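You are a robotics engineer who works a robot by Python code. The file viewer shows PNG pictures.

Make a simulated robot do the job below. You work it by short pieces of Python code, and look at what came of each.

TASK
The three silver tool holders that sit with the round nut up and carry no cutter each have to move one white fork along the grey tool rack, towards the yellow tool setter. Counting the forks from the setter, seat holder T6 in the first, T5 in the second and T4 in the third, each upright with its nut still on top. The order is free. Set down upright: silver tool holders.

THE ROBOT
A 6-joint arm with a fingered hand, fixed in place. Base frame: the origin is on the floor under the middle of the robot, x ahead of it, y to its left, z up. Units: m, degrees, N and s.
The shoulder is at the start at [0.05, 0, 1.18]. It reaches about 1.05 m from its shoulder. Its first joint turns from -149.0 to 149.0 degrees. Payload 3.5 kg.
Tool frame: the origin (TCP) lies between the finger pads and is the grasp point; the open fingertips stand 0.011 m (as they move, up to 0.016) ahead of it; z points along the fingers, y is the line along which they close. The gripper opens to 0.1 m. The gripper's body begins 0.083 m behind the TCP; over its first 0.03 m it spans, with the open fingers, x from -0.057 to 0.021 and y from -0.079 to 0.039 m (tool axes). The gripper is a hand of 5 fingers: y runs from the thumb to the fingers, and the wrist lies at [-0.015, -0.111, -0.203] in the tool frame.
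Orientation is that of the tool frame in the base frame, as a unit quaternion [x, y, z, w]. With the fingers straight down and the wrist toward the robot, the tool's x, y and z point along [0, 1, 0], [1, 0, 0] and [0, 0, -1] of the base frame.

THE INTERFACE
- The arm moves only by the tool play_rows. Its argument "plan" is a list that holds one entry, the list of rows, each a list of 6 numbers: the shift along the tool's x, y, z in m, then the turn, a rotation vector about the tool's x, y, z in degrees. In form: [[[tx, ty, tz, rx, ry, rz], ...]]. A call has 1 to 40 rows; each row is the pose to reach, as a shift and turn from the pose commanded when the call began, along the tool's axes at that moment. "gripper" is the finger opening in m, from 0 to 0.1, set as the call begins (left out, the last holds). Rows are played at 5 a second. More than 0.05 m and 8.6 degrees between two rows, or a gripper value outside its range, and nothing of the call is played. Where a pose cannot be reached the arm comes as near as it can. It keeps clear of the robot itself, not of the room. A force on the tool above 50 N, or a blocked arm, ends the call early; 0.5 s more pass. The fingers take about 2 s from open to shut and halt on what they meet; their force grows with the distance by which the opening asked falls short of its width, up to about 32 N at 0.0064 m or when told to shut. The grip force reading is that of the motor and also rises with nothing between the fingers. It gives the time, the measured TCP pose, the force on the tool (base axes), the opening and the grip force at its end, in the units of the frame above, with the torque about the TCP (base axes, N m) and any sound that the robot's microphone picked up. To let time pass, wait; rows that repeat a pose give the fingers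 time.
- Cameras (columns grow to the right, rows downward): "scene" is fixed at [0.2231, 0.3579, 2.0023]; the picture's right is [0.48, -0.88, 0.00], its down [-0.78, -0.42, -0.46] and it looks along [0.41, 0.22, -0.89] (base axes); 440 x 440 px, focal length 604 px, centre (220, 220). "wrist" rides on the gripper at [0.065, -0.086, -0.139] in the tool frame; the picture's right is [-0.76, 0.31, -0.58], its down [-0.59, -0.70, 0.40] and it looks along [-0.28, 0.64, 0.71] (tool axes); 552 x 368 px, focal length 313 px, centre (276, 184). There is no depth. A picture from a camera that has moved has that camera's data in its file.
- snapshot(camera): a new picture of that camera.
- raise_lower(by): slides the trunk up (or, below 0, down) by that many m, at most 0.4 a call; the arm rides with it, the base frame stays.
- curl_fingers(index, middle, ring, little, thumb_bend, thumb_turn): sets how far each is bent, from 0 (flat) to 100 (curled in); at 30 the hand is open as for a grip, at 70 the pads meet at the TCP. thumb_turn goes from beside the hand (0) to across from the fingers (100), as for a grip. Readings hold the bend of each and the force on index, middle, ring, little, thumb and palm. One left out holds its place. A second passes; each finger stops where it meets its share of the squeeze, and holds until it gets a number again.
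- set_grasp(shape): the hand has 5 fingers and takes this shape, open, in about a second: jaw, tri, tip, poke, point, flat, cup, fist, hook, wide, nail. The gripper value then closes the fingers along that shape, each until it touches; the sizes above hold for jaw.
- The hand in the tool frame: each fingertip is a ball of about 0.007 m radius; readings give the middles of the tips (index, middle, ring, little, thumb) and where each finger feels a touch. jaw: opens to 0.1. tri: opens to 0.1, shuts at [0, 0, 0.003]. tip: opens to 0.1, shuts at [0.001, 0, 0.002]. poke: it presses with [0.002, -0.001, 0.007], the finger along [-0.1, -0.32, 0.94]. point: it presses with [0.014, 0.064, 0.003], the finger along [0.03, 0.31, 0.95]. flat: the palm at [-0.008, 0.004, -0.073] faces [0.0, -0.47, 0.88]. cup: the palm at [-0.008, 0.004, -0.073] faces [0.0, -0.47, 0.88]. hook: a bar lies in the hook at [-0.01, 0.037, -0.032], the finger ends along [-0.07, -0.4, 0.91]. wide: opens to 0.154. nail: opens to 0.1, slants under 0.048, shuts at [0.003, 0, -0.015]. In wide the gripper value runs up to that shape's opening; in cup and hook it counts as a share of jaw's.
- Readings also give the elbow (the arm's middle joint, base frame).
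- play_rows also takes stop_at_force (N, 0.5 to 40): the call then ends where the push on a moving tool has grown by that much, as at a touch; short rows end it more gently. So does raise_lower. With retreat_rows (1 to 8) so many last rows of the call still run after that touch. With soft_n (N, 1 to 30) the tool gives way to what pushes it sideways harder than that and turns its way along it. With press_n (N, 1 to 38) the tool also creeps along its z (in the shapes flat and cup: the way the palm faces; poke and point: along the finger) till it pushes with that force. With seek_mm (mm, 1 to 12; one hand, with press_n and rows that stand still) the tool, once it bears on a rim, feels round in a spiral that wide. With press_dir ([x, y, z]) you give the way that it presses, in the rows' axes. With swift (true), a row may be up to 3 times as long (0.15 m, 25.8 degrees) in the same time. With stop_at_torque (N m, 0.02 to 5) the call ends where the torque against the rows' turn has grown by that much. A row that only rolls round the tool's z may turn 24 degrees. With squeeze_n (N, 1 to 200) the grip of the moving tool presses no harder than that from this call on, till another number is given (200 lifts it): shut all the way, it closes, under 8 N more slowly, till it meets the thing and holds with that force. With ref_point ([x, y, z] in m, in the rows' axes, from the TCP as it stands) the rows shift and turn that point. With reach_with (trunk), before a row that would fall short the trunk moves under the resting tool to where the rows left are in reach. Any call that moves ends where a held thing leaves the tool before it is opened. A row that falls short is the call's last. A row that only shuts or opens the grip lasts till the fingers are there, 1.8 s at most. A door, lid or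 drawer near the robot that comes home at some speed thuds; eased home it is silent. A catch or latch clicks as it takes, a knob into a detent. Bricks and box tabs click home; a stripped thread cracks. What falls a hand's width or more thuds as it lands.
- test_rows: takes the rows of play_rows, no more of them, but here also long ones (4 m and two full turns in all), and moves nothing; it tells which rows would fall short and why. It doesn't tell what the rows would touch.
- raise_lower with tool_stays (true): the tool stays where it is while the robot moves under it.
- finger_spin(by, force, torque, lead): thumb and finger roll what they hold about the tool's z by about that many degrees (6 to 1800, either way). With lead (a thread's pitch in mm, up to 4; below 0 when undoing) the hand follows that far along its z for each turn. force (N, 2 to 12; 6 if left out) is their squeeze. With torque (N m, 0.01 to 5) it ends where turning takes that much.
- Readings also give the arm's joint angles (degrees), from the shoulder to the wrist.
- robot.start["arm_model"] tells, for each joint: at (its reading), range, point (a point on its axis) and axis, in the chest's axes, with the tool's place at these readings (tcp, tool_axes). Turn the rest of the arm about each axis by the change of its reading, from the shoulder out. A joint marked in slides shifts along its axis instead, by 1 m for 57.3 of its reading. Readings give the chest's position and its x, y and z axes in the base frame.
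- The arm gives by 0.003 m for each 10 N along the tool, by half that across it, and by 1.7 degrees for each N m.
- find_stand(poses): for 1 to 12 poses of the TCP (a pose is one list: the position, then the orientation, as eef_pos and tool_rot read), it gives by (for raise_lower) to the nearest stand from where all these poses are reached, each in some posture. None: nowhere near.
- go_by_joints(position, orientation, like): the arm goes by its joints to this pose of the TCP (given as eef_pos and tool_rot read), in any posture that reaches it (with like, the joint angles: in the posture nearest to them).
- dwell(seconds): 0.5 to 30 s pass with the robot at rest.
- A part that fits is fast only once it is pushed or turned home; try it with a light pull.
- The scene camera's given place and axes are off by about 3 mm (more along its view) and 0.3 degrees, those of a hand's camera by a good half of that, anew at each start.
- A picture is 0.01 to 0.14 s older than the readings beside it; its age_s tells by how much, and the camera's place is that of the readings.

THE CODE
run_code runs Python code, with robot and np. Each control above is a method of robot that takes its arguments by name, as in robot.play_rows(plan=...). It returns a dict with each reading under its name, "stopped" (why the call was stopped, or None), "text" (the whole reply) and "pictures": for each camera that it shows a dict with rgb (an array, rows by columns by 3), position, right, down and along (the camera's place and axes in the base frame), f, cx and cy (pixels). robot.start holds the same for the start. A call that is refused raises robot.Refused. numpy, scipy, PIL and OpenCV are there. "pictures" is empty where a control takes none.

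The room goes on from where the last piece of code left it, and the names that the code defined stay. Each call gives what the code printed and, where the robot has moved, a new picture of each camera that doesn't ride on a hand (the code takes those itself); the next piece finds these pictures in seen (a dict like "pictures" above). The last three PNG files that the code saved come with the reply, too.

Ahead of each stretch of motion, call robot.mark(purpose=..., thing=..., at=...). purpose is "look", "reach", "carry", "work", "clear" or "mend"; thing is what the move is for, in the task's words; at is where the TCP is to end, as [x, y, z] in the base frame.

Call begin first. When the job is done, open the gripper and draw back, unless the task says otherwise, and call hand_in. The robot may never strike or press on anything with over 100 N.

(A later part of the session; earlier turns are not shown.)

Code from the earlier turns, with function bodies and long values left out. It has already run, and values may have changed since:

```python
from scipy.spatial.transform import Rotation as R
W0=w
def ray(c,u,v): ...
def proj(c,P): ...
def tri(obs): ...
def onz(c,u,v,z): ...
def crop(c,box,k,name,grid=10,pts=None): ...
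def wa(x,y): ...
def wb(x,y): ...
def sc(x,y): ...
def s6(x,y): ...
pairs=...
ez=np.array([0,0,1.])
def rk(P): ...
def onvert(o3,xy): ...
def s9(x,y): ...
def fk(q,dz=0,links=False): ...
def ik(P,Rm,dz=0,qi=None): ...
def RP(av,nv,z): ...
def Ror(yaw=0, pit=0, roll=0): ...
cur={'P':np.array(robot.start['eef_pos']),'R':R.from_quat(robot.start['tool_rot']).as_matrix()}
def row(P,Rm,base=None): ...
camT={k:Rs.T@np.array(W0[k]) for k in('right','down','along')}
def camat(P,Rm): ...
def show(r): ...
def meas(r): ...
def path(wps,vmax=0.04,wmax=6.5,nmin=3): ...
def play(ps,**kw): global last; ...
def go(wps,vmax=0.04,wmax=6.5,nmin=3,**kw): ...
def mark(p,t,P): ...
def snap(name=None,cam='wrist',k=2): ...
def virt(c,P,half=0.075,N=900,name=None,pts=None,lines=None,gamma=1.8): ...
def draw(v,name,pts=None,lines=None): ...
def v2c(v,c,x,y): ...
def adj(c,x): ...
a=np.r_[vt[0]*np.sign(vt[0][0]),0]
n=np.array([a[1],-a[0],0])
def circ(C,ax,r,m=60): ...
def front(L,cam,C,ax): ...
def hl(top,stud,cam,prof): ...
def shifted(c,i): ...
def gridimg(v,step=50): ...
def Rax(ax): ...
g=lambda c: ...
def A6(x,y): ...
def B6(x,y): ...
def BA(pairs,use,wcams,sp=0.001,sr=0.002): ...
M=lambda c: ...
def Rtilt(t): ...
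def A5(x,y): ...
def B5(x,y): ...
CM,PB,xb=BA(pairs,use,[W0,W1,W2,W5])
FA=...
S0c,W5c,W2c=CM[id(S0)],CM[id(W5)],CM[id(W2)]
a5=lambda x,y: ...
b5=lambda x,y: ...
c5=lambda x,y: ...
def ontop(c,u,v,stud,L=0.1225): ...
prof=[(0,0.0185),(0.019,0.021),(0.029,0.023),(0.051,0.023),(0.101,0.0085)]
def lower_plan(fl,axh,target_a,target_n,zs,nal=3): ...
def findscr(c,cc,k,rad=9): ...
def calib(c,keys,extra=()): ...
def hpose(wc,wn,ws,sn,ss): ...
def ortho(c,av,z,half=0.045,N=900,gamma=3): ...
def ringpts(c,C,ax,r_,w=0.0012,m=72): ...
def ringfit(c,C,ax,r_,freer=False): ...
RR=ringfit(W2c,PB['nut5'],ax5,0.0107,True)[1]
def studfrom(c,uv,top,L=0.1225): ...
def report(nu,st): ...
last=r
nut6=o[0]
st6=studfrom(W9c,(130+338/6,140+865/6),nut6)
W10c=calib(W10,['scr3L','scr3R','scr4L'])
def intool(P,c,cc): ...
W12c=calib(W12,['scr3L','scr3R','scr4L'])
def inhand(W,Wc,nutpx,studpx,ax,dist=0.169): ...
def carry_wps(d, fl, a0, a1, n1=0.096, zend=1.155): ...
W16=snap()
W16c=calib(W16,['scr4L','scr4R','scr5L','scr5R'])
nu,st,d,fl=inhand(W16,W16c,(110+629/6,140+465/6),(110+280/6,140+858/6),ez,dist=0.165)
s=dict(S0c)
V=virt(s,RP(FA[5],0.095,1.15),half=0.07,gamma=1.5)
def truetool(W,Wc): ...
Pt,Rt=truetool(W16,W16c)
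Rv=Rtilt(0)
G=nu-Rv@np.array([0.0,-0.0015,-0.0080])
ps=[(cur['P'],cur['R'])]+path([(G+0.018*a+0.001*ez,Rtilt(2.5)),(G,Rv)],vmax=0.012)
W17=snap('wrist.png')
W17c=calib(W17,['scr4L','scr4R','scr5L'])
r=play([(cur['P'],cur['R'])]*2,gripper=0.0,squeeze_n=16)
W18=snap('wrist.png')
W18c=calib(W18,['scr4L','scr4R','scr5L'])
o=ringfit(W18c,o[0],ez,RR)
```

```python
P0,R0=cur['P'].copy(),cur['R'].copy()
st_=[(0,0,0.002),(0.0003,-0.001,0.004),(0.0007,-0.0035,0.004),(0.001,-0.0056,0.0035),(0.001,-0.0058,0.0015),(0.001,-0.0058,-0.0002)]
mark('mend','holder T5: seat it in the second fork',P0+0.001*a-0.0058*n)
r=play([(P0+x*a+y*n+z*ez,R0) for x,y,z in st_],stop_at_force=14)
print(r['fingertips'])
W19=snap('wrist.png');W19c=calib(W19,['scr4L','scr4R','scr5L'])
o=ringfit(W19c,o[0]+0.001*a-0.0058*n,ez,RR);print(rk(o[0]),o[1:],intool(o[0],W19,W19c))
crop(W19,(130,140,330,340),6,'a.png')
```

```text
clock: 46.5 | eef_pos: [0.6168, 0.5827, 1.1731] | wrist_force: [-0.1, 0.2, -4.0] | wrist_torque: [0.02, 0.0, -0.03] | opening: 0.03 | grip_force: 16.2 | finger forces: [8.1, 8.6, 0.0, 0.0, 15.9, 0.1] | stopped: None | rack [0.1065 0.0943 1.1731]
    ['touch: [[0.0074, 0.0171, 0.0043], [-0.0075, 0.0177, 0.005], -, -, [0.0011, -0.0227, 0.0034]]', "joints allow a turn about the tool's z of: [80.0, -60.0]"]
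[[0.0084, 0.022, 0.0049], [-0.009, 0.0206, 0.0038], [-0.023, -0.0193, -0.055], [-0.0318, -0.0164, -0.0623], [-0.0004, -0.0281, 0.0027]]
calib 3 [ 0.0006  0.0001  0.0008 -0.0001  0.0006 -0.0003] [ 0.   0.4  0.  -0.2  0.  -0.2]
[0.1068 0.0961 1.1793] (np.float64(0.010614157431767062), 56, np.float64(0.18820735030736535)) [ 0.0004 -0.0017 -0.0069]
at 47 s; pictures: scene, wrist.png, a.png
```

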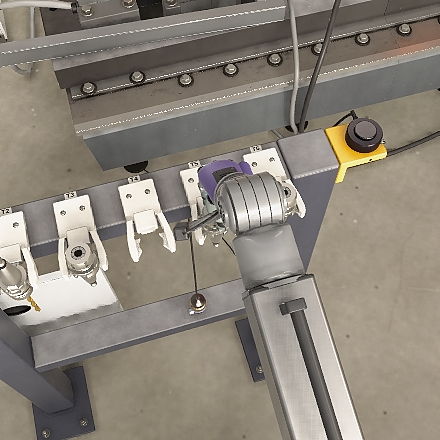

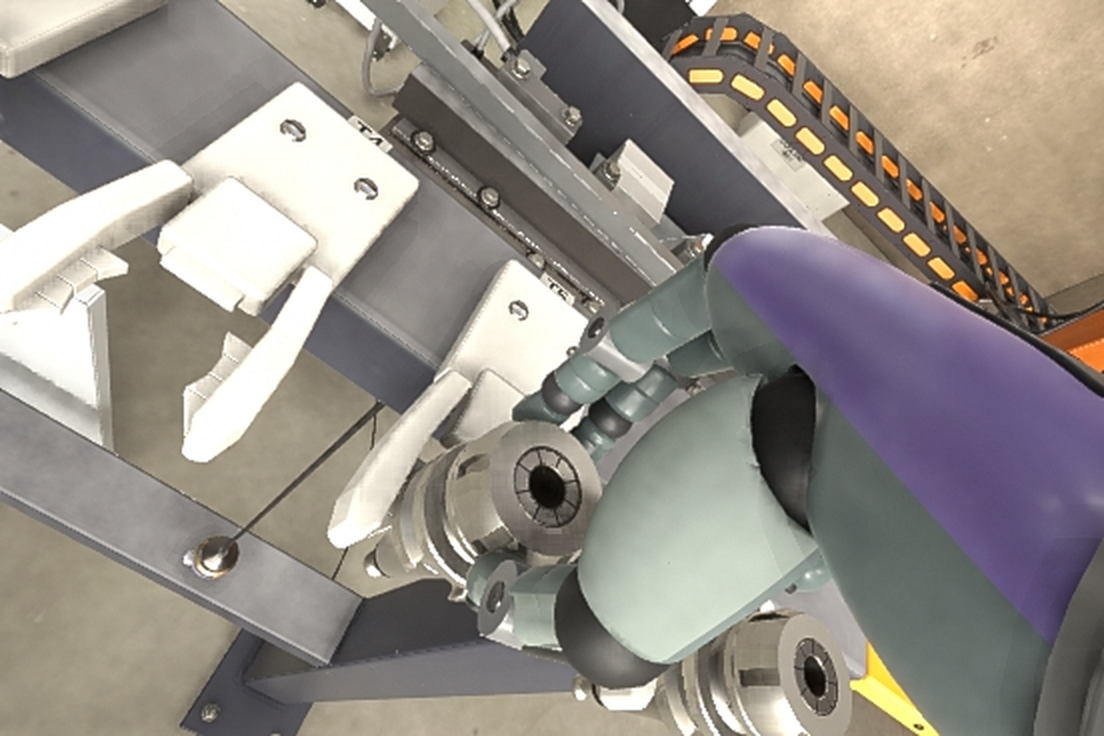

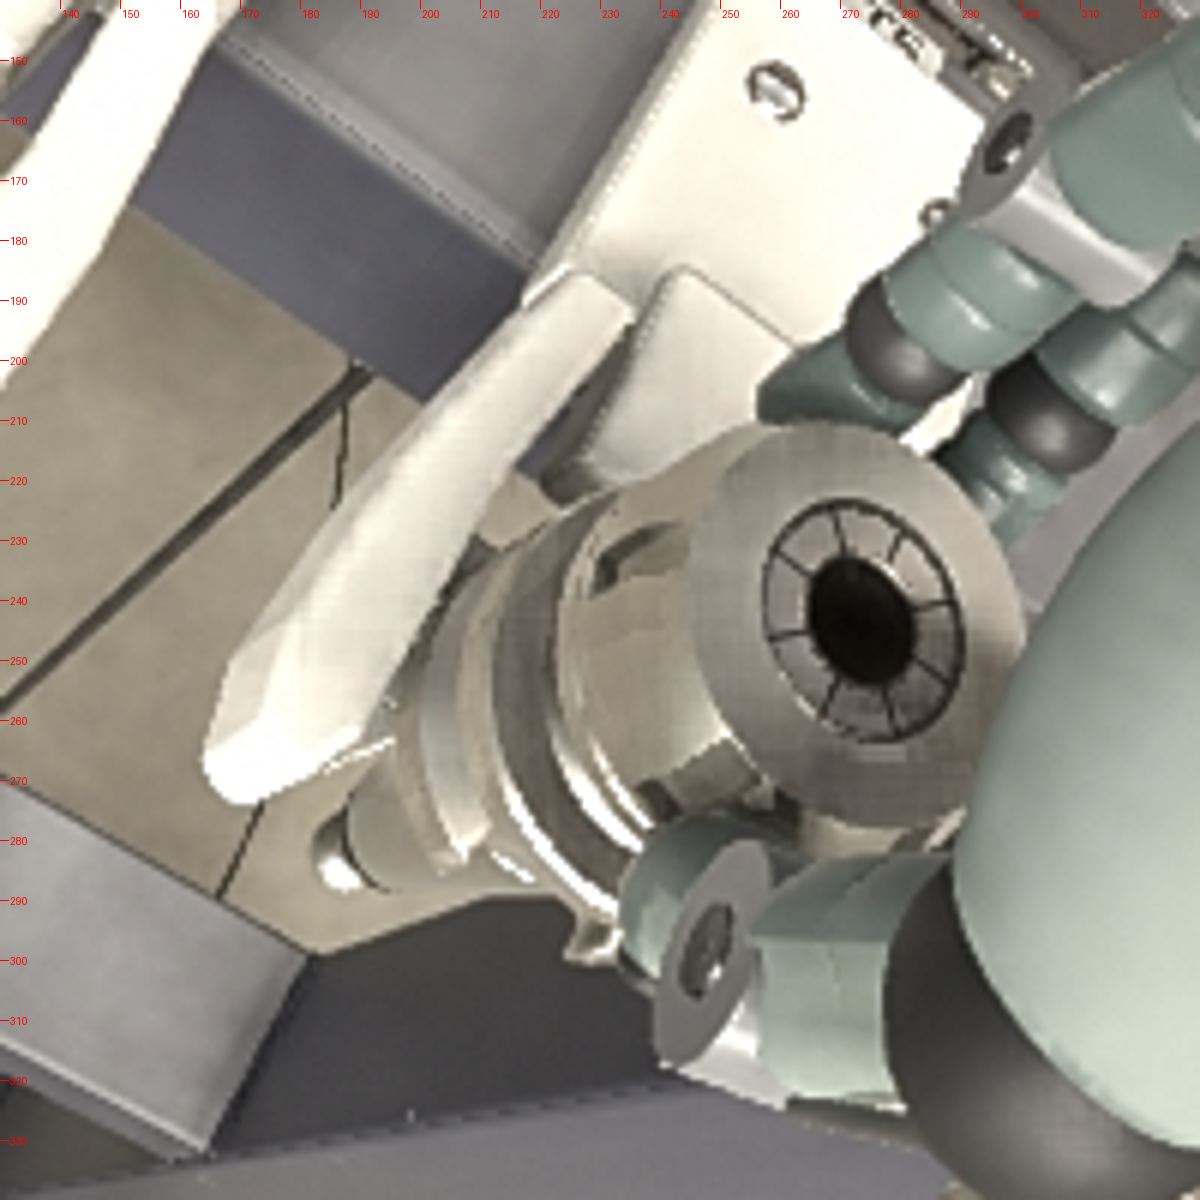

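```python
r=play([(cur['P']-0.0005*ez,cur['R'])]*3,press_n=4.5)
print(r['fingertips'])
Fz=r.get('mean force',r['wrist_force'])[2]
if Fz>-2.5 and min(r['finger forces'][:2])>4:
    mark('clear','holder T5',cur['P'])
    r=play([(cur['P'],cur['R'])],gripper=0.07)
W20=snap('wrist.png');W20c=calib(W20,['scr4L','scr4R','scr5L'])
o=ringfit(W20c,o[0],ez,RR);print(rk(o[0]),o[1:],intool(o[0],W20,W20c))
crop(W20,(130,140,330,340),6,'a.png')
```

```text
clock: 47.3 | eef_pos: [0.6164, 0.5828, 1.1728] | wrist_force: [1.6, -0.2, 0.0] | wrist_torque: [0.01, -0.05, -0.02] | opening: 0.03 | grip_force: 15.8 | finger forces: [8.3, 9.1, 0.1, 0.1, 16.0, 0.1] | stopped: None | rack [0.1061 0.0945 1.1728]
    ['mean force: [1.76, -0.53, -0.59]', 'touch: [[0.0081, 0.0166, 0.0037], [-0.0078, 0.0173, 0.0043], -, -, [0.0005, -0.0229, 0.0039]]', "joints allow a turn about the tool's z of: [80.0, -60.0]"]
[[0.0084, 0.022, 0.0049], [-0.009, 0.0206, 0.0038], [-0.023, -0.0193, -0.055], [-0.0318, -0.0164, -0.0623], [-0.0004, -0.0281, 0.0027]]
clock: 50.0 | eef_pos: [0.6167, 0.5828, 1.1733] | wrist_force: [0.0, 0.0, 0.0] | wrist_torque: [0.0, -0.02, 0.0] | opening: 0.0692 | grip_force: 0.1 | finger forces: [0.1, 0.0, 0.0, 0.1, 0.0, 0.0] | stopped: None | rack [0.1063 0.0943 1.1733]
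    ['mean force: [0.13, 0.4, -0.41]', "joints allow a turn about the tool's z of: [80.0, -60.0]"]
calib 3 [ 0.0007  0.      0.0006 -0.0001  0.0005 -0.    ] [ 0.1  0.2  0.1 -0.1 -0.  -0.1]
[0.1066 0.0969 1.1794] (np.float64(0.010614157431767062), 48, np.float64(0.16586540084184093)) [ 0.0005 -0.0023 -0.0067]
at 50 s; pictures: scene, wrist.png, a.png
```

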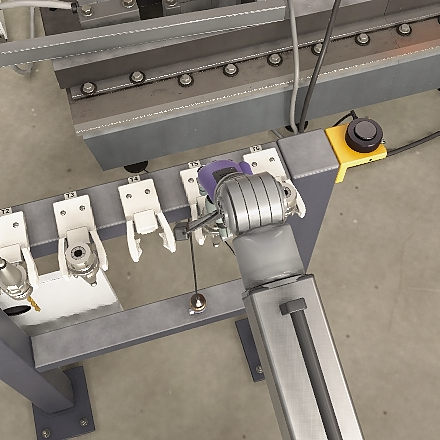

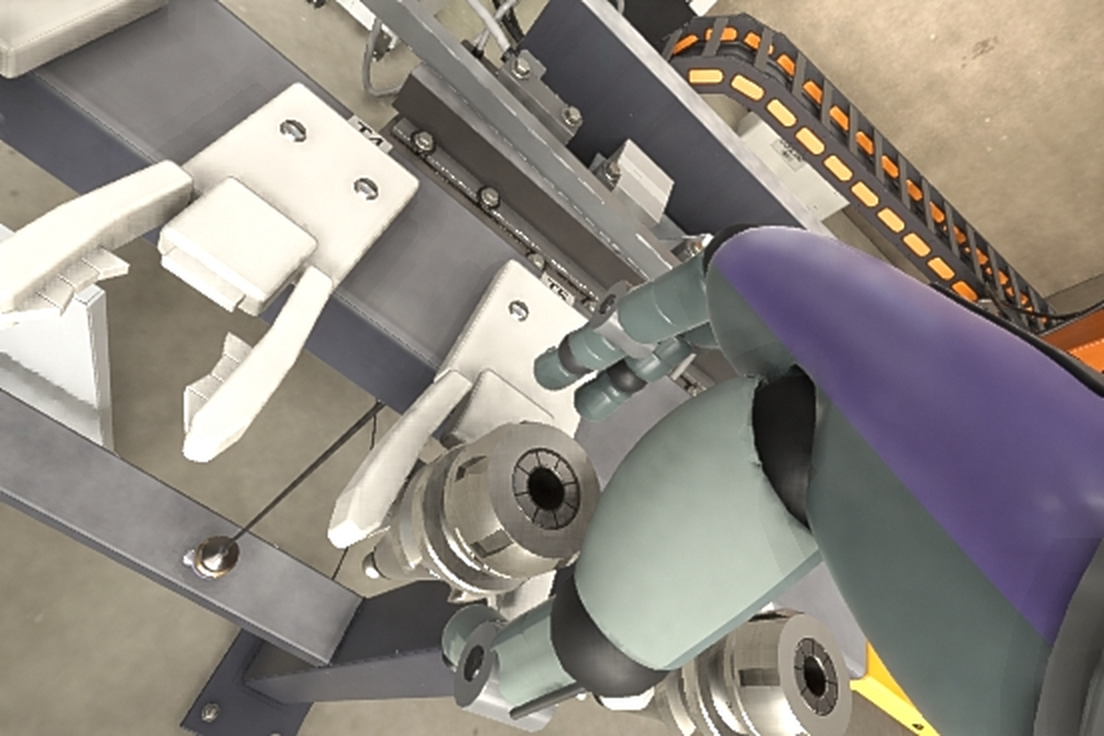

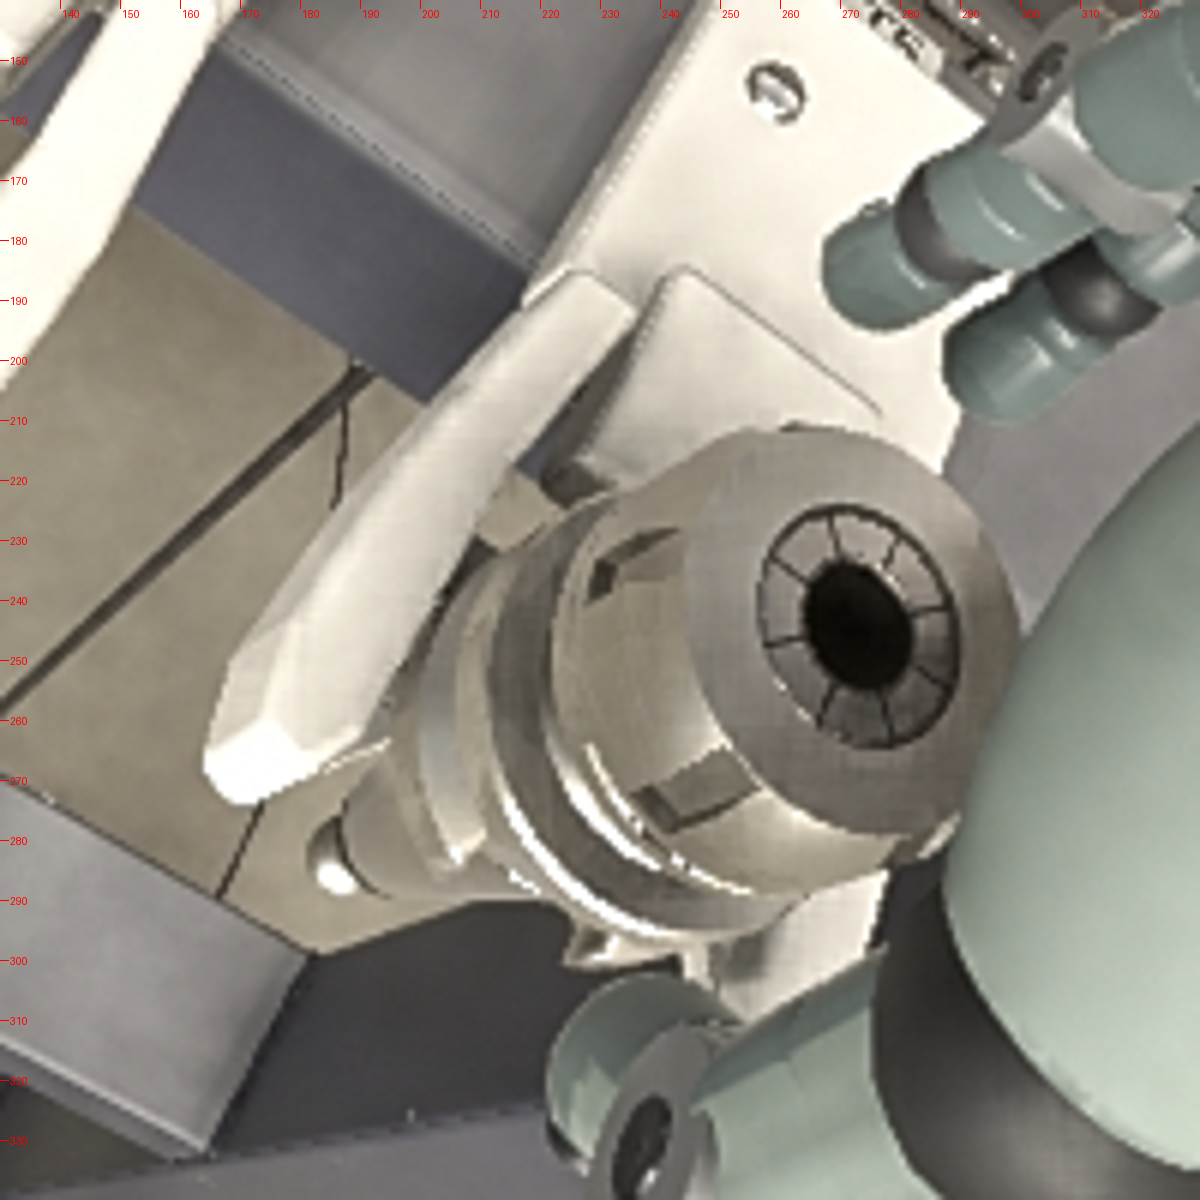

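```python
nut5b=o[0];st5b=studfrom(W20c,(130+340/6,140+860/6),nut5b);report(nut5b,st5b)
obs=[]
for c in(W10c,W12c):
    q=ringfit(c,PB['nut3'],ez,RR);print(rk(q[0]),q[1:]);obs.append((c,*proj(c,q[0])))
nut3,e=tri(obs+[(S0c,*pairs['nut3'][1][1:]),(CM[id(W0)],*pairs['nut3'][0][1:])]);print(rk(nut3),e)
Pt,Rt=truetool(W20,W20c);cur['P'],cur['R']=Pt,meas(last)[1]
G3=nut3-Rv@np.array([-0.0003,-0.001,-0.0075]);g=rk(G3)
wp=[(RP(0.104,0.0945,1.195),Rv),(RP(0.055,0.098,1.212),Rv),(RP(-0.06,0.104,1.212),Rv),(G3+0.022*ez+0.002*a,Rv),(G3,Rv)]
ps=path(wp,vmax=0.03)
mark('reach','holder T4 (now in the fourth fork)',G3)
r=play(ps);print(g)
W21=snap('wrist.png');W21c=calib(W21,['scr2R','scr3L'])
o=ringfit(W21c,nut3,ez,RR);print(rk(o[0]),o[1:],intool(o[0],W21,W21c))
crop(W21,(130,140,330,340),6,'a.png')
```

```text
nut [0.1066 0.0969 1.1794] stud [0.1064 0.0976 1.0569] tilt a,n 0.07 -0.37 flange [0.1065 0.0972 1.1284]
[-0.1095  0.1078  1.1812] (np.float64(0.010614157431767062), 52, np.float64(0.1212916356778335))
[-0.1094  0.1077  1.181 ] (np.float64(0.010614157431767062), 51, np.float64(0.11943290013238826))
[-0.1106  0.1067  1.1788] [array([0.6, 0.3]), array([0., 0.]), array([-0.1,  0.2]), array([ 0. , -0.2])]
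clock: 53.3 | eef_pos: [0.4543, 0.7272, 1.1691] | wrist_force: [-0.5, 0.2, 0.4] | wrist_torque: [0.0, -0.01, 0.01] | opening: 0.0692 | grip_force: 0.1 | finger forces: [0.1, 0.0, 0.1, 0.0, 0.1, 0.1] | stopped: None | rack [-0.1106  0.1066  1.1691]
    ["joints allow a turn about the tool's z of: [60.0, -70.0]"]
[-0.1109  0.1057  1.1713]
calib 2 [-0.0002 -0.0001  0.0007 -0.     -0.0001  0.0001] [ 0.3  0.1 -0.3 -0.2]
[-0.1108  0.1071  1.1796] (np.float64(0.010614157431767062), 43, np.float64(0.230176344974169)) [ 0.0006 -0.001  -0.0104]
at 53 s; pictures: scene, wrist.png, a.png
```

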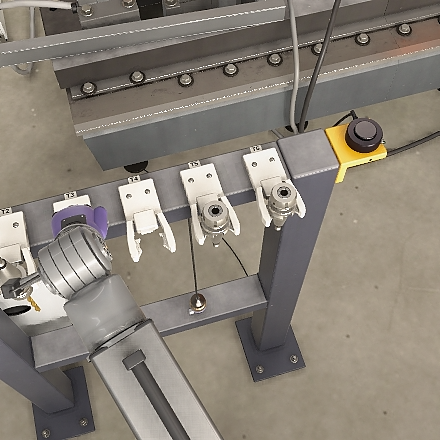

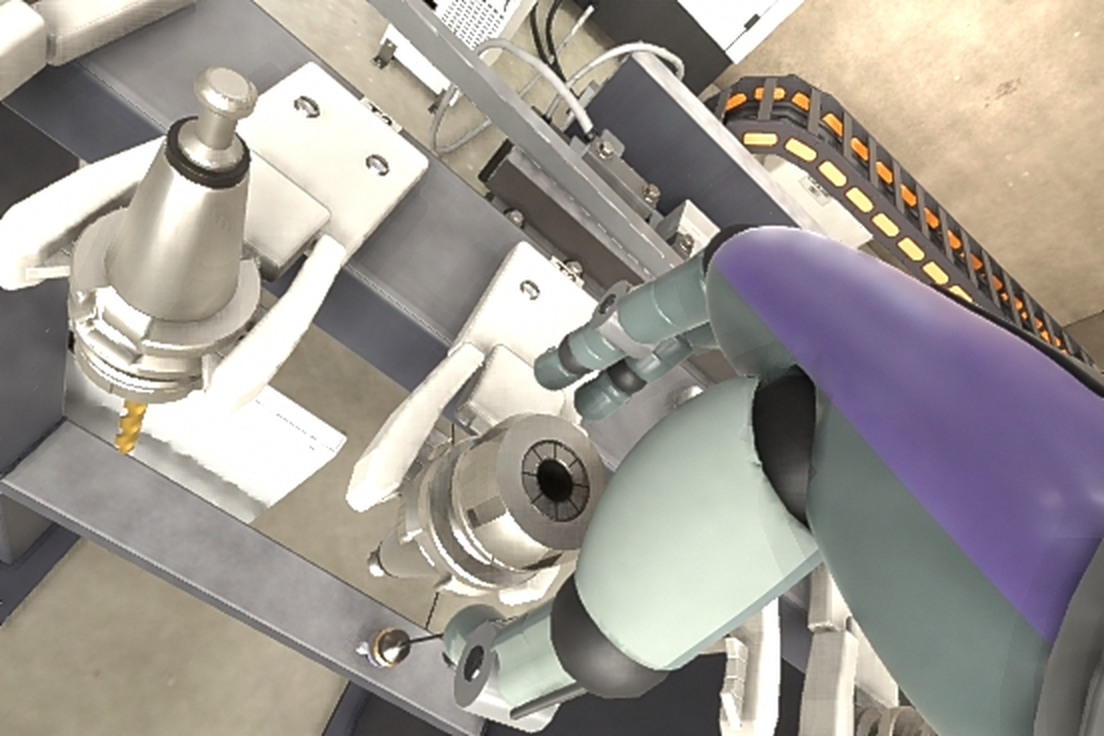

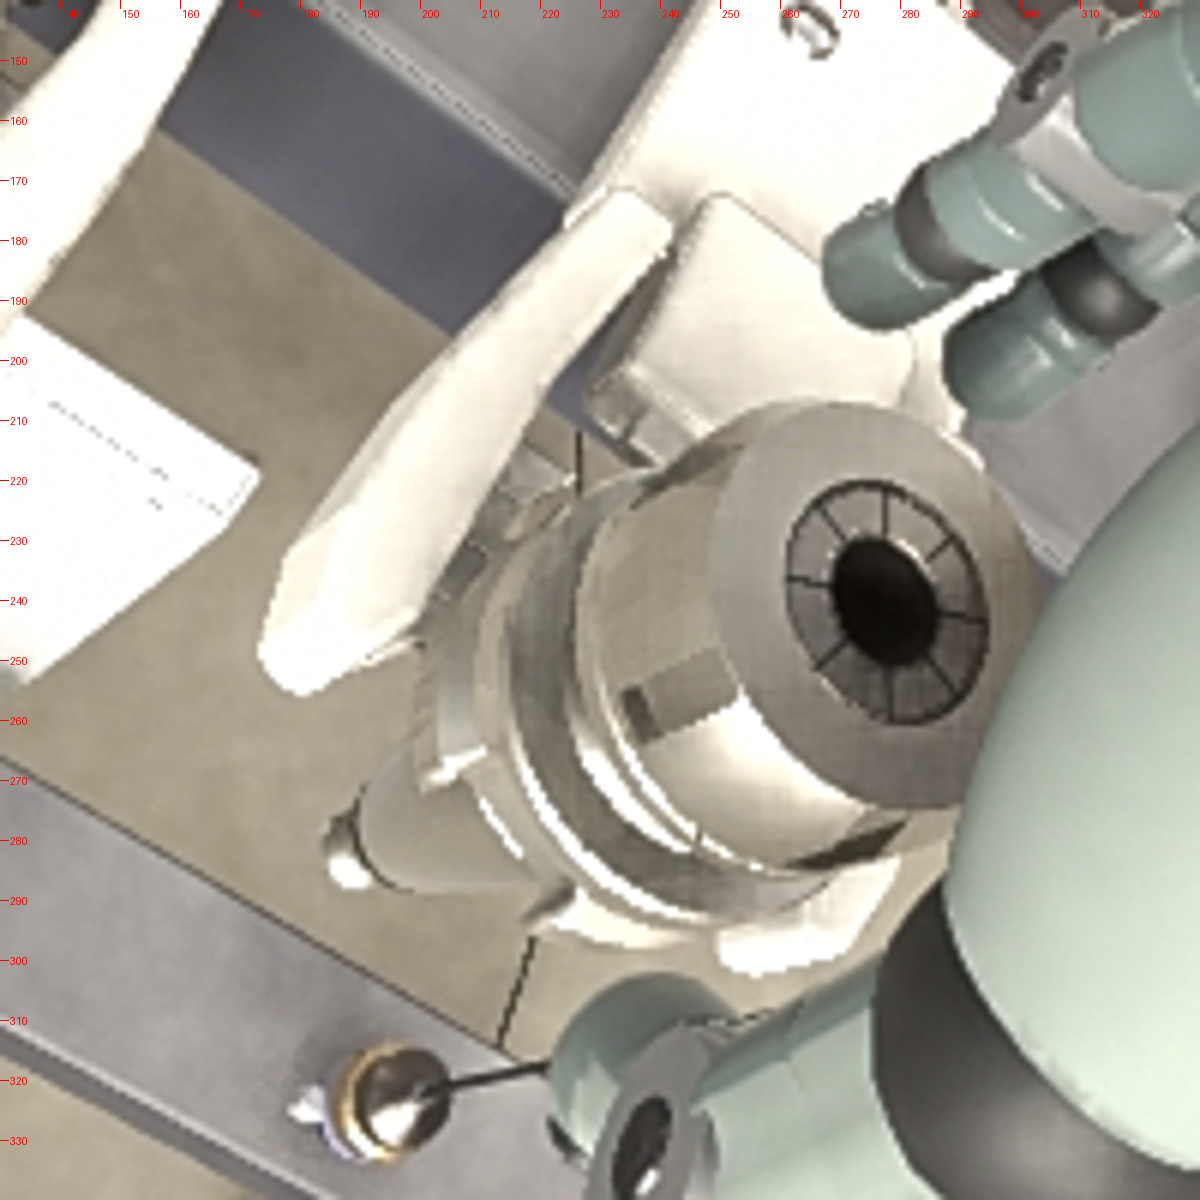

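```python
Pg=cur['P']+0.0025*ez
r=play([(Pg,cur['R'])]*9,gripper=0.0,squeeze_n=17)
print(r['fingertips'])
W22=snap('wrist.png');W22c=calib(W22,['scr2R','scr3L'])
o=ringfit(W22c,o[0],ez,RR);print(rk(o[0]),o[1:],intool(o[0],W22,W22c))
```

```text
clock: 55.6 | eef_pos: [0.4543, 0.7281, 1.1715] | wrist_force: [-0.1, -1.3, 0.2] | wrist_torque: [0.03, -0.01, -0.02] | opening: 0.0353 | grip_force: 11.6 | finger forces: [4.0, 5.3, 0.0, 0.1, 9.3, 0.0] | stopped: None | rack [-0.1112  0.106   1.1715]
    ['mean force: [0.2, -0.05, 0.06]', 'touch: [[0.0068, 0.0183, 0.0043], [-0.0047, 0.0178, 0.004], -, -, [0.0007, -0.0225, 0.0036]]', "joints allow a turn about the tool's z of: [50.0, -70.0]"]
[[0.0077, 0.023, 0.0044], [-0.0089, 0.0221, 0.0036], [-0.0225, -0.0178, -0.0463], [-0.0323, -0.0166, -0.0571], [-0.0006, -0.0267, 0.0031]]
calib 2 [-0.0005 -0.0007  0.0005  0.0004 -0.0002 -0.0002] [ 0.1  0.3 -0.2 -0.4]
[-0.1104  0.1063  1.1786] (np.float64(0.010614157431767062), 49, np.float64(0.2483514677705561)) [ 0.0006 -0.0003 -0.0079]
at 56 s; pictures: scene, wrist.png
```

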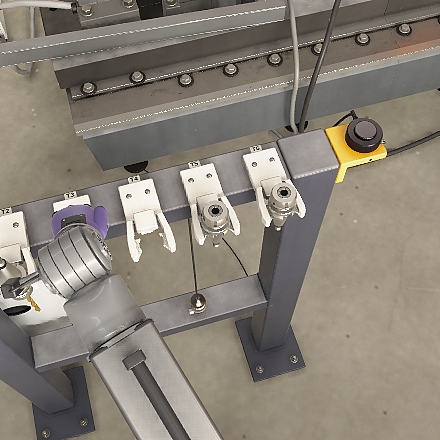

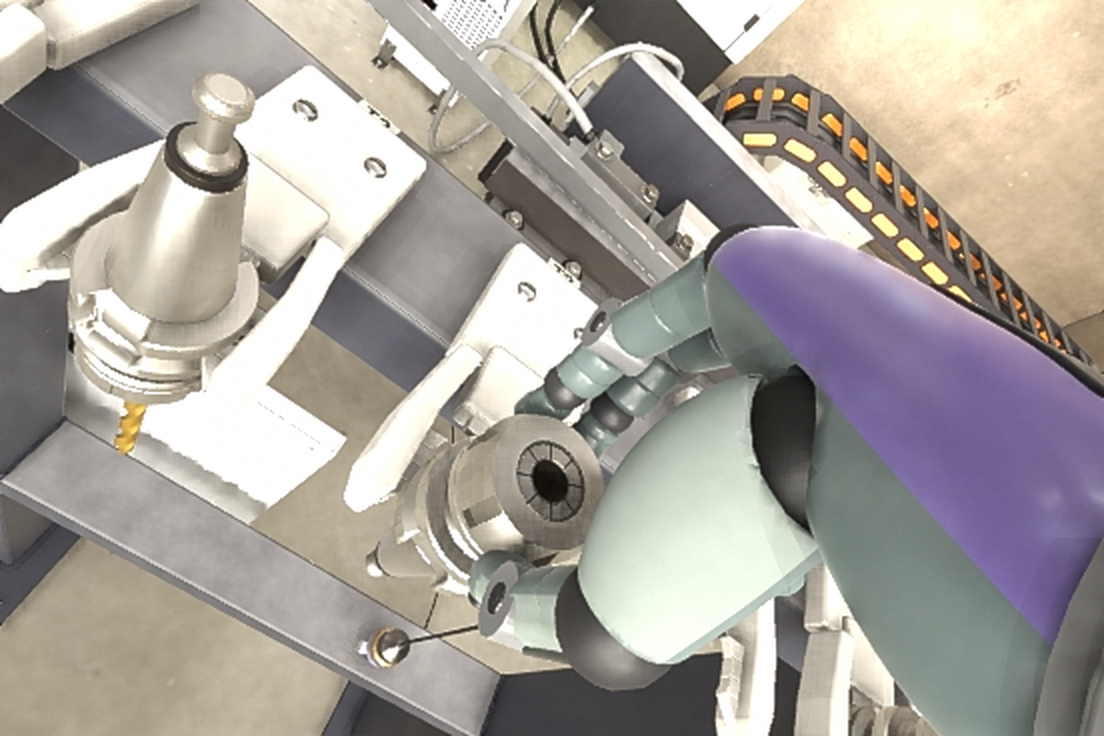

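```python
Pg=cur['P'].copy();Rgr=cur['R'].copy()
mark('carry','holder T4',RP(FA[4],0.096,1.171))
r=play([(Pg+ez*d_,Rgr) for d_ in(0.003,0.008,0.013)],stop_at_force=14)
print(r['fingertips'])
W23=snap('wrist.png');W23c=calib(W23,['scr2R','scr3L'])
crop(W23,(130,140,330,340),6,'a.png')
```

```text
clock: 56.7 | eef_pos: [0.4533, 0.7274, 1.1864] | wrist_force: [0.6, 0.2, -5.2] | wrist_torque: [0.04, -0.01, -0.01] | opening: 0.0323 | grip_force: 17.1 | finger forces: [7.9, 7.6, 0.0, 0.0, 15.6, 0.0] | stopped: None | rack [-0.1115  0.1072  1.1864]
    ['touch: [[0.0087, 0.0186, 0.0039], [-0.0065, 0.0173, 0.003], -, -, [0.0018, -0.0227, 0.0034]]', "joints allow a turn about the tool's z of: [50.0, -70.0]"]
[[0.0086, 0.0236, 0.0041], [-0.0093, 0.0206, 0.0031], [-0.0233, -0.02, -0.0544], [-0.0314, -0.0177, -0.063], [0.0009, -0.027, 0.003]]
calib 2 [ 0.0005 -0.0003  0.0006  0.0001  0.0004  0.0001] [ 0.2  0.1 -0.2 -0.2]
at 57 s; pictures: scene, wrist.png, a.png
```

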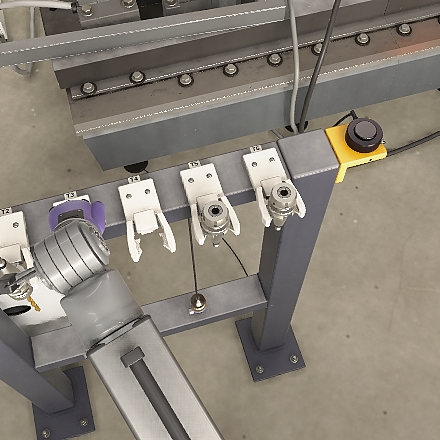

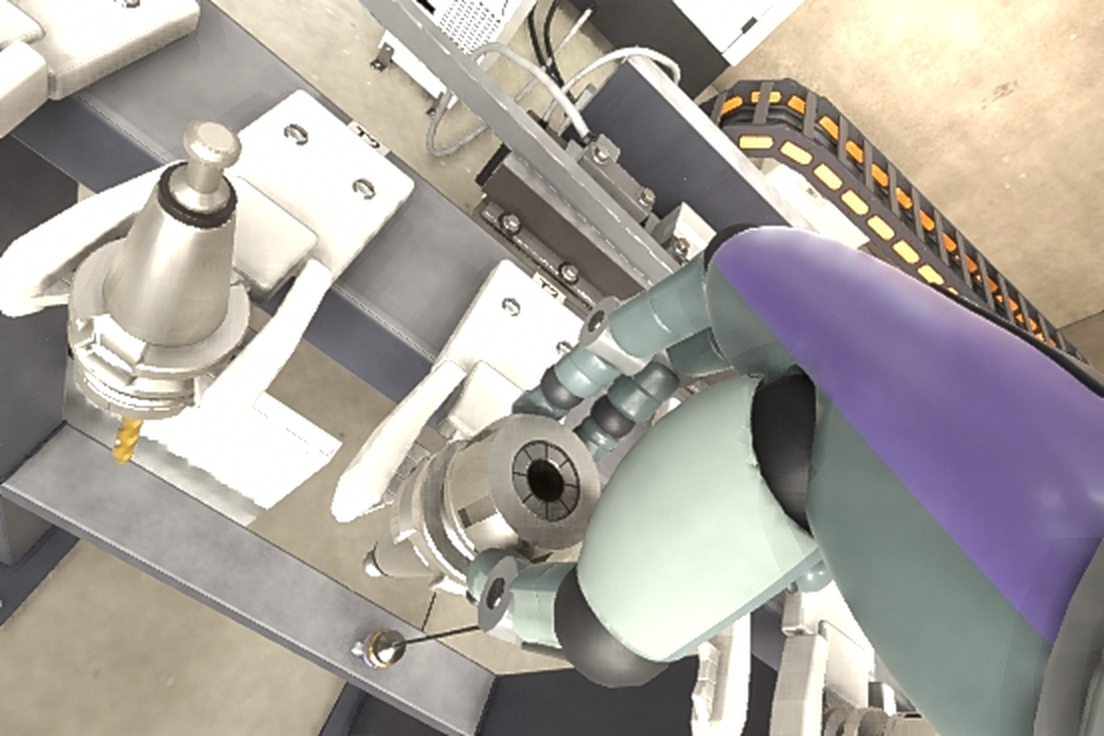

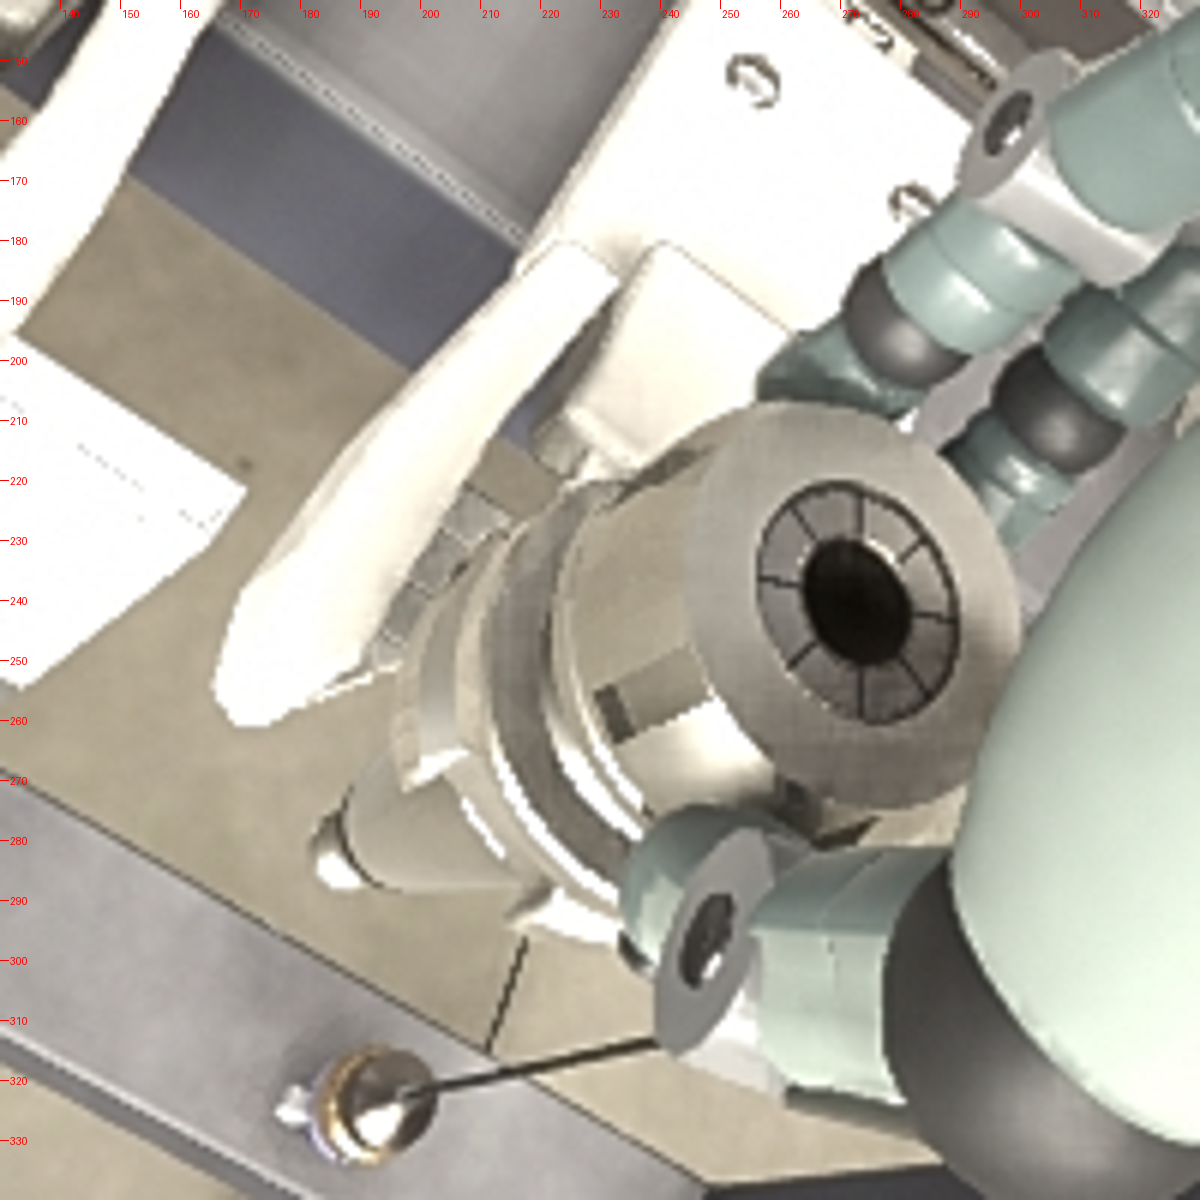

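```python
nu,st,d,fl=inhand(W23,W23c,(130+857/6,140+601/6),(130+346/6,140+852/6),ez)
ps=path(carry_wps(d,fl,FA[3],FA[4],zend=1.153),vmax=0.022)
stl=cur['R'].T@(st-cur['P'])
for p,r_ in ps: print(rk(p),rk(p+r_@stl))
t=robot.test_rows(plan=[[row(p,r_) for p,r_ in ps]])['text'];print(t)
if t.startswith('every row is in reach'):
    r=play(ps);print(r['fingertips'])
    W24=snap('wrist.png');W24c=calib(W24,['scr3L','scr3R','scr4L'])
    crop(W24,(130,140,330,340),6,'a.png')
```

```text
(np.float64(0.010614157431767062), 49, np.float64(0.2114906883541645)) tool [ 0.0019 -0.001  -0.0078] [ 0.0013 -0.001   0.1147]
nut [-0.1124  0.1071  1.1924] stud [-0.1117  0.1072  1.0699] tilt a,n -0.34 -0.03 flange [-0.1121  0.1072  1.1414]
[-0.1108  0.1057  1.1915] [-0.1116  0.1072  1.0745]
[-0.1105  0.1057  1.2012] [-0.1114  0.1072  1.0843]
[-0.1096  0.1057  1.216 ] [-0.1106  0.1072  1.099 ]
[-0.108   0.1056  1.2354] [-0.1092  0.1071  1.1185]
[-0.1055  0.1027  1.2584] [-0.1068  0.1042  1.1415]
[-0.1005  0.0995  1.2724] [-0.1019  0.101   1.1555]
[-0.083   0.0967  1.2799] [-0.0844  0.0982  1.163 ]
[-0.0592  0.0947  1.2841] [-0.0607  0.0962  1.1671]
[-0.0371  0.0945  1.2832] [-0.0386  0.096   1.1663]
[-0.0138  0.0945  1.2775] [-0.0153  0.096   1.1606]
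[-0.0023  0.0945  1.2685] [-0.0038  0.096   1.1516]
[0.0007 0.0945 1.2475] [-0.0007  0.096   1.1306]
[0.001  0.0945 1.2275] [-0.0005  0.096   1.1106]
[0.001  0.0945 1.2127] [-0.0005  0.096   1.0958]
[0.001  0.0945 1.203 ] [-0.0005  0.096   1.0861]
[0.001  0.0945 1.1984] [-0.0005  0.096   1.0815]
every row is in reach
fingertips at the last pose, as now bent (base frame): [[0.55, 0.679, 1.192], [0.562, 0.665, 1.193], [0.543, 0.626, 1.25], [0.551, 0.622, 1.259], [0.521, 0.638, 1.193]]
clock: 61.0 | eef_pos: [0.5408, 0.6565, 1.1952] | wrist_force: [-0.6, -0.1, -4.8] | wrist_torque: [-0.03, -0.05, 0.0] | opening: 0.0314 | grip_force: 17.7 | finger forces: [8.1, 8.2, 0.0, 0.0, 15.3, 0.1] | stopped: None | rack [0.0006 0.0957 1.1952]
    ['touch: [[0.0079, 0.0182, 0.004], [-0.0065, 0.0162, 0.0038], -, -, [0.0009, -0.0222, 0.0026]]', "joints allow a turn about the tool's z of: [70.0, -60.0]"]
[[0.0086, 0.0236, 0.0041], [-0.0094, 0.021, 0.0044], [-0.0233, -0.02, -0.0544], [-0.0314, -0.0177, -0.063], [0.0002, -0.0273, 0.0025]]
calib 3 [ 0.001  -0.0003 -0.0002  0.0002  0.0005  0.0003] [ 0.1 -0.3 -0.1  0.2  0.2  0.1]
at 61 s; pictures: scene, wrist.png, a.png
```

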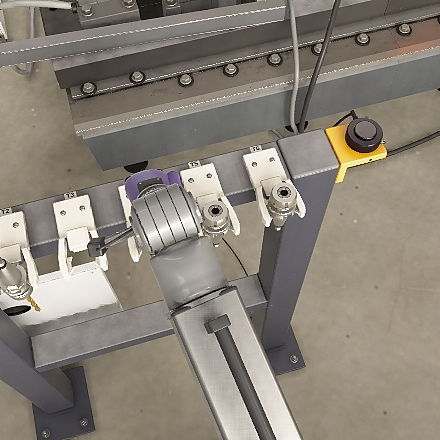

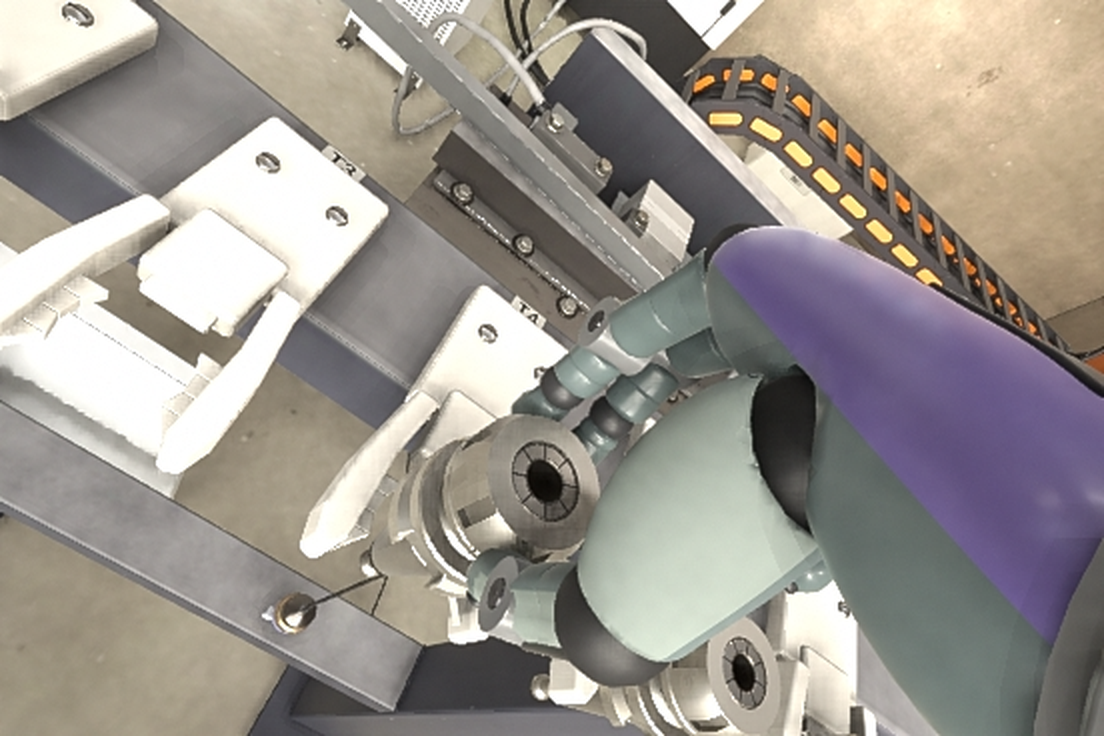

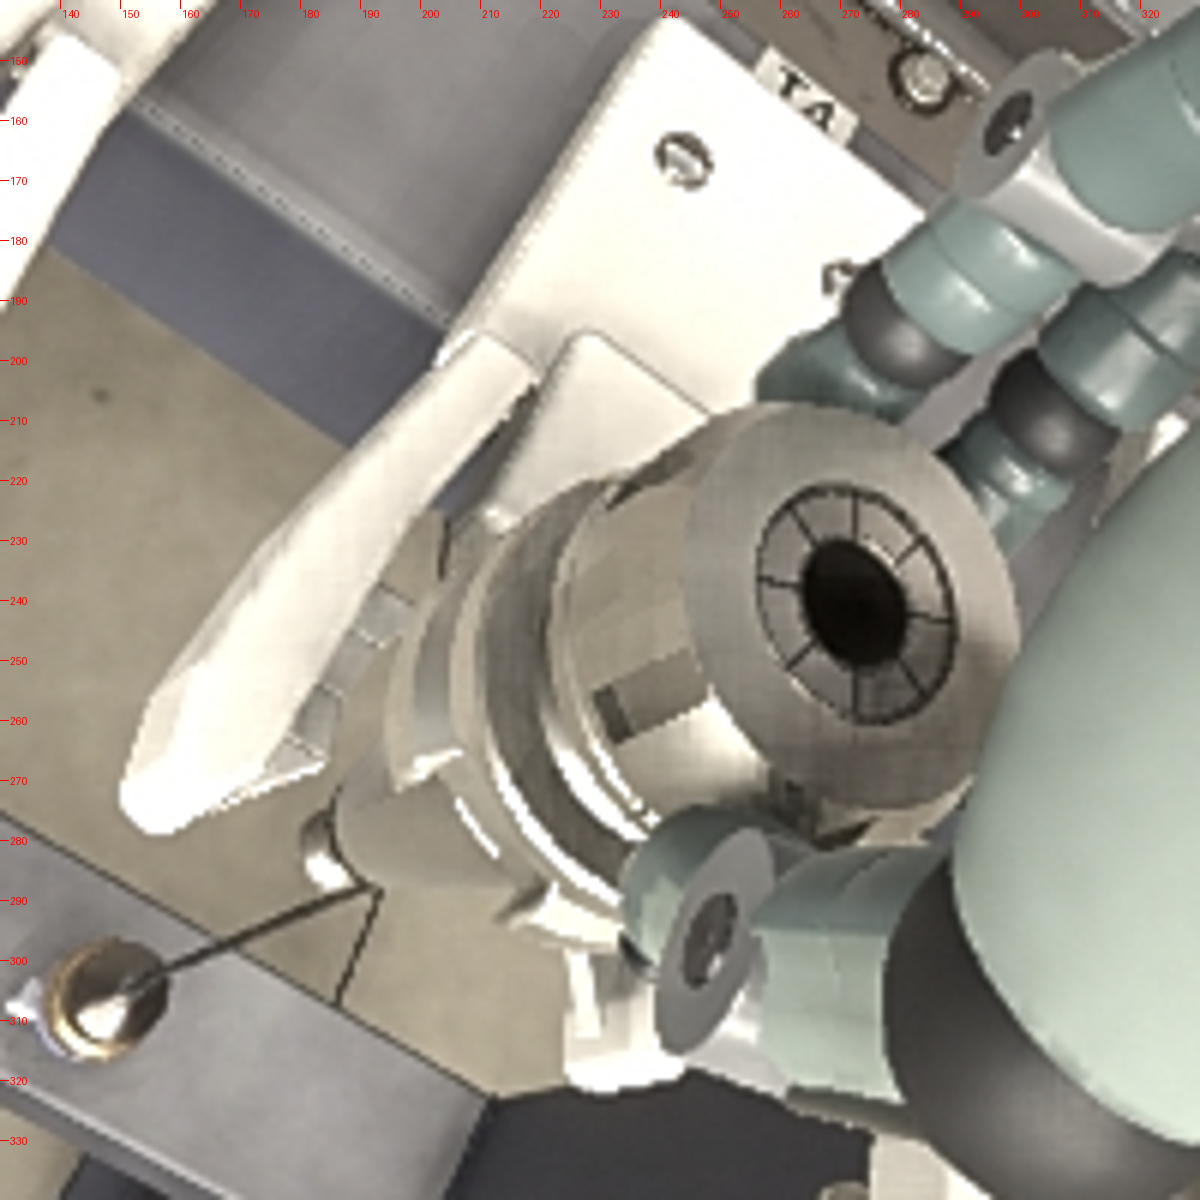

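```python
nu,st,d,fl=inhand(W24,W24c,(130+855/6,140+602/6),(130+337/6,140+852/6),ez)
z0=rk(fl)[2]
zs=[z0-0.004,z0-0.008,1.140,1.137,1.1345,1.132,1.130,1.1285,1.1273,1.1265,1.126]
ps=lower_plan(fl,d,FA[4]-0.0002,0.0962,zs,nal=3)
r=play(ps,stop_at_force=6)
print(r['fingertips'])
W25=snap('wrist.png');W25c=calib(W25,['scr3L','scr3R','scr4L'])
o=ringfit(W25c,RP(FA[4],0.096,1.179),ez,RR);print(rk(o[0]),o[1:],intool(o[0],W25,W25c))
crop(W25,(130,140,330,340),6,'a.png')
```

```text
(np.float64(0.010614157431767062), 55, np.float64(0.251041806951922)) tool [ 0.0012 -0.0001 -0.0061] [ 0.0019 -0.0011  0.1164]
nut [-0.0003  0.0949  1.2013] stud [-0.0007  0.096   1.0789] tilt a,n 0.19 -0.48 flange [-0.0005  0.0954  1.1504]
clock: 63.4 | eef_pos: [0.5383, 0.6565, 1.1727] | wrist_force: [-0.2, 1.4, -3.6] | wrist_torque: [-0.03, -0.02, 0.01] | opening: 0.0313 | grip_force: 16.9 | finger forces: [8.6, 9.1, 0.0, 0.0, 15.7, 0.0] | stopped: None | rack [-0.0012  0.0974  1.1727]
    ['touch: [[0.0086, 0.018, 0.0038], [-0.0077, 0.0173, 0.0045], -, -, [0.0012, -0.0218, 0.0029]]', "joints allow a turn about the tool's z of: [70.0, -70.0]"]
[[0.0086, 0.0236, 0.0041], [-0.0094, 0.021, 0.0044], [-0.0233, -0.02, -0.0544], [-0.0314, -0.0177, -0.063], [0.0002, -0.0273, 0.0025]]
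calib 3 [ 0.0009  0.0001  0.0011 -0.0003  0.0007  0.0005] [ 0.4 -0.  -0.1  0.  -0.2 -0. ]
[-0.001   0.0976  1.1796] (np.float64(0.010614157431767062), 48, np.float64(0.20899546337394007)) [ 0.0014 -0.0006 -0.0071]
at 63 s; pictures: scene, wrist.png, a.png
```

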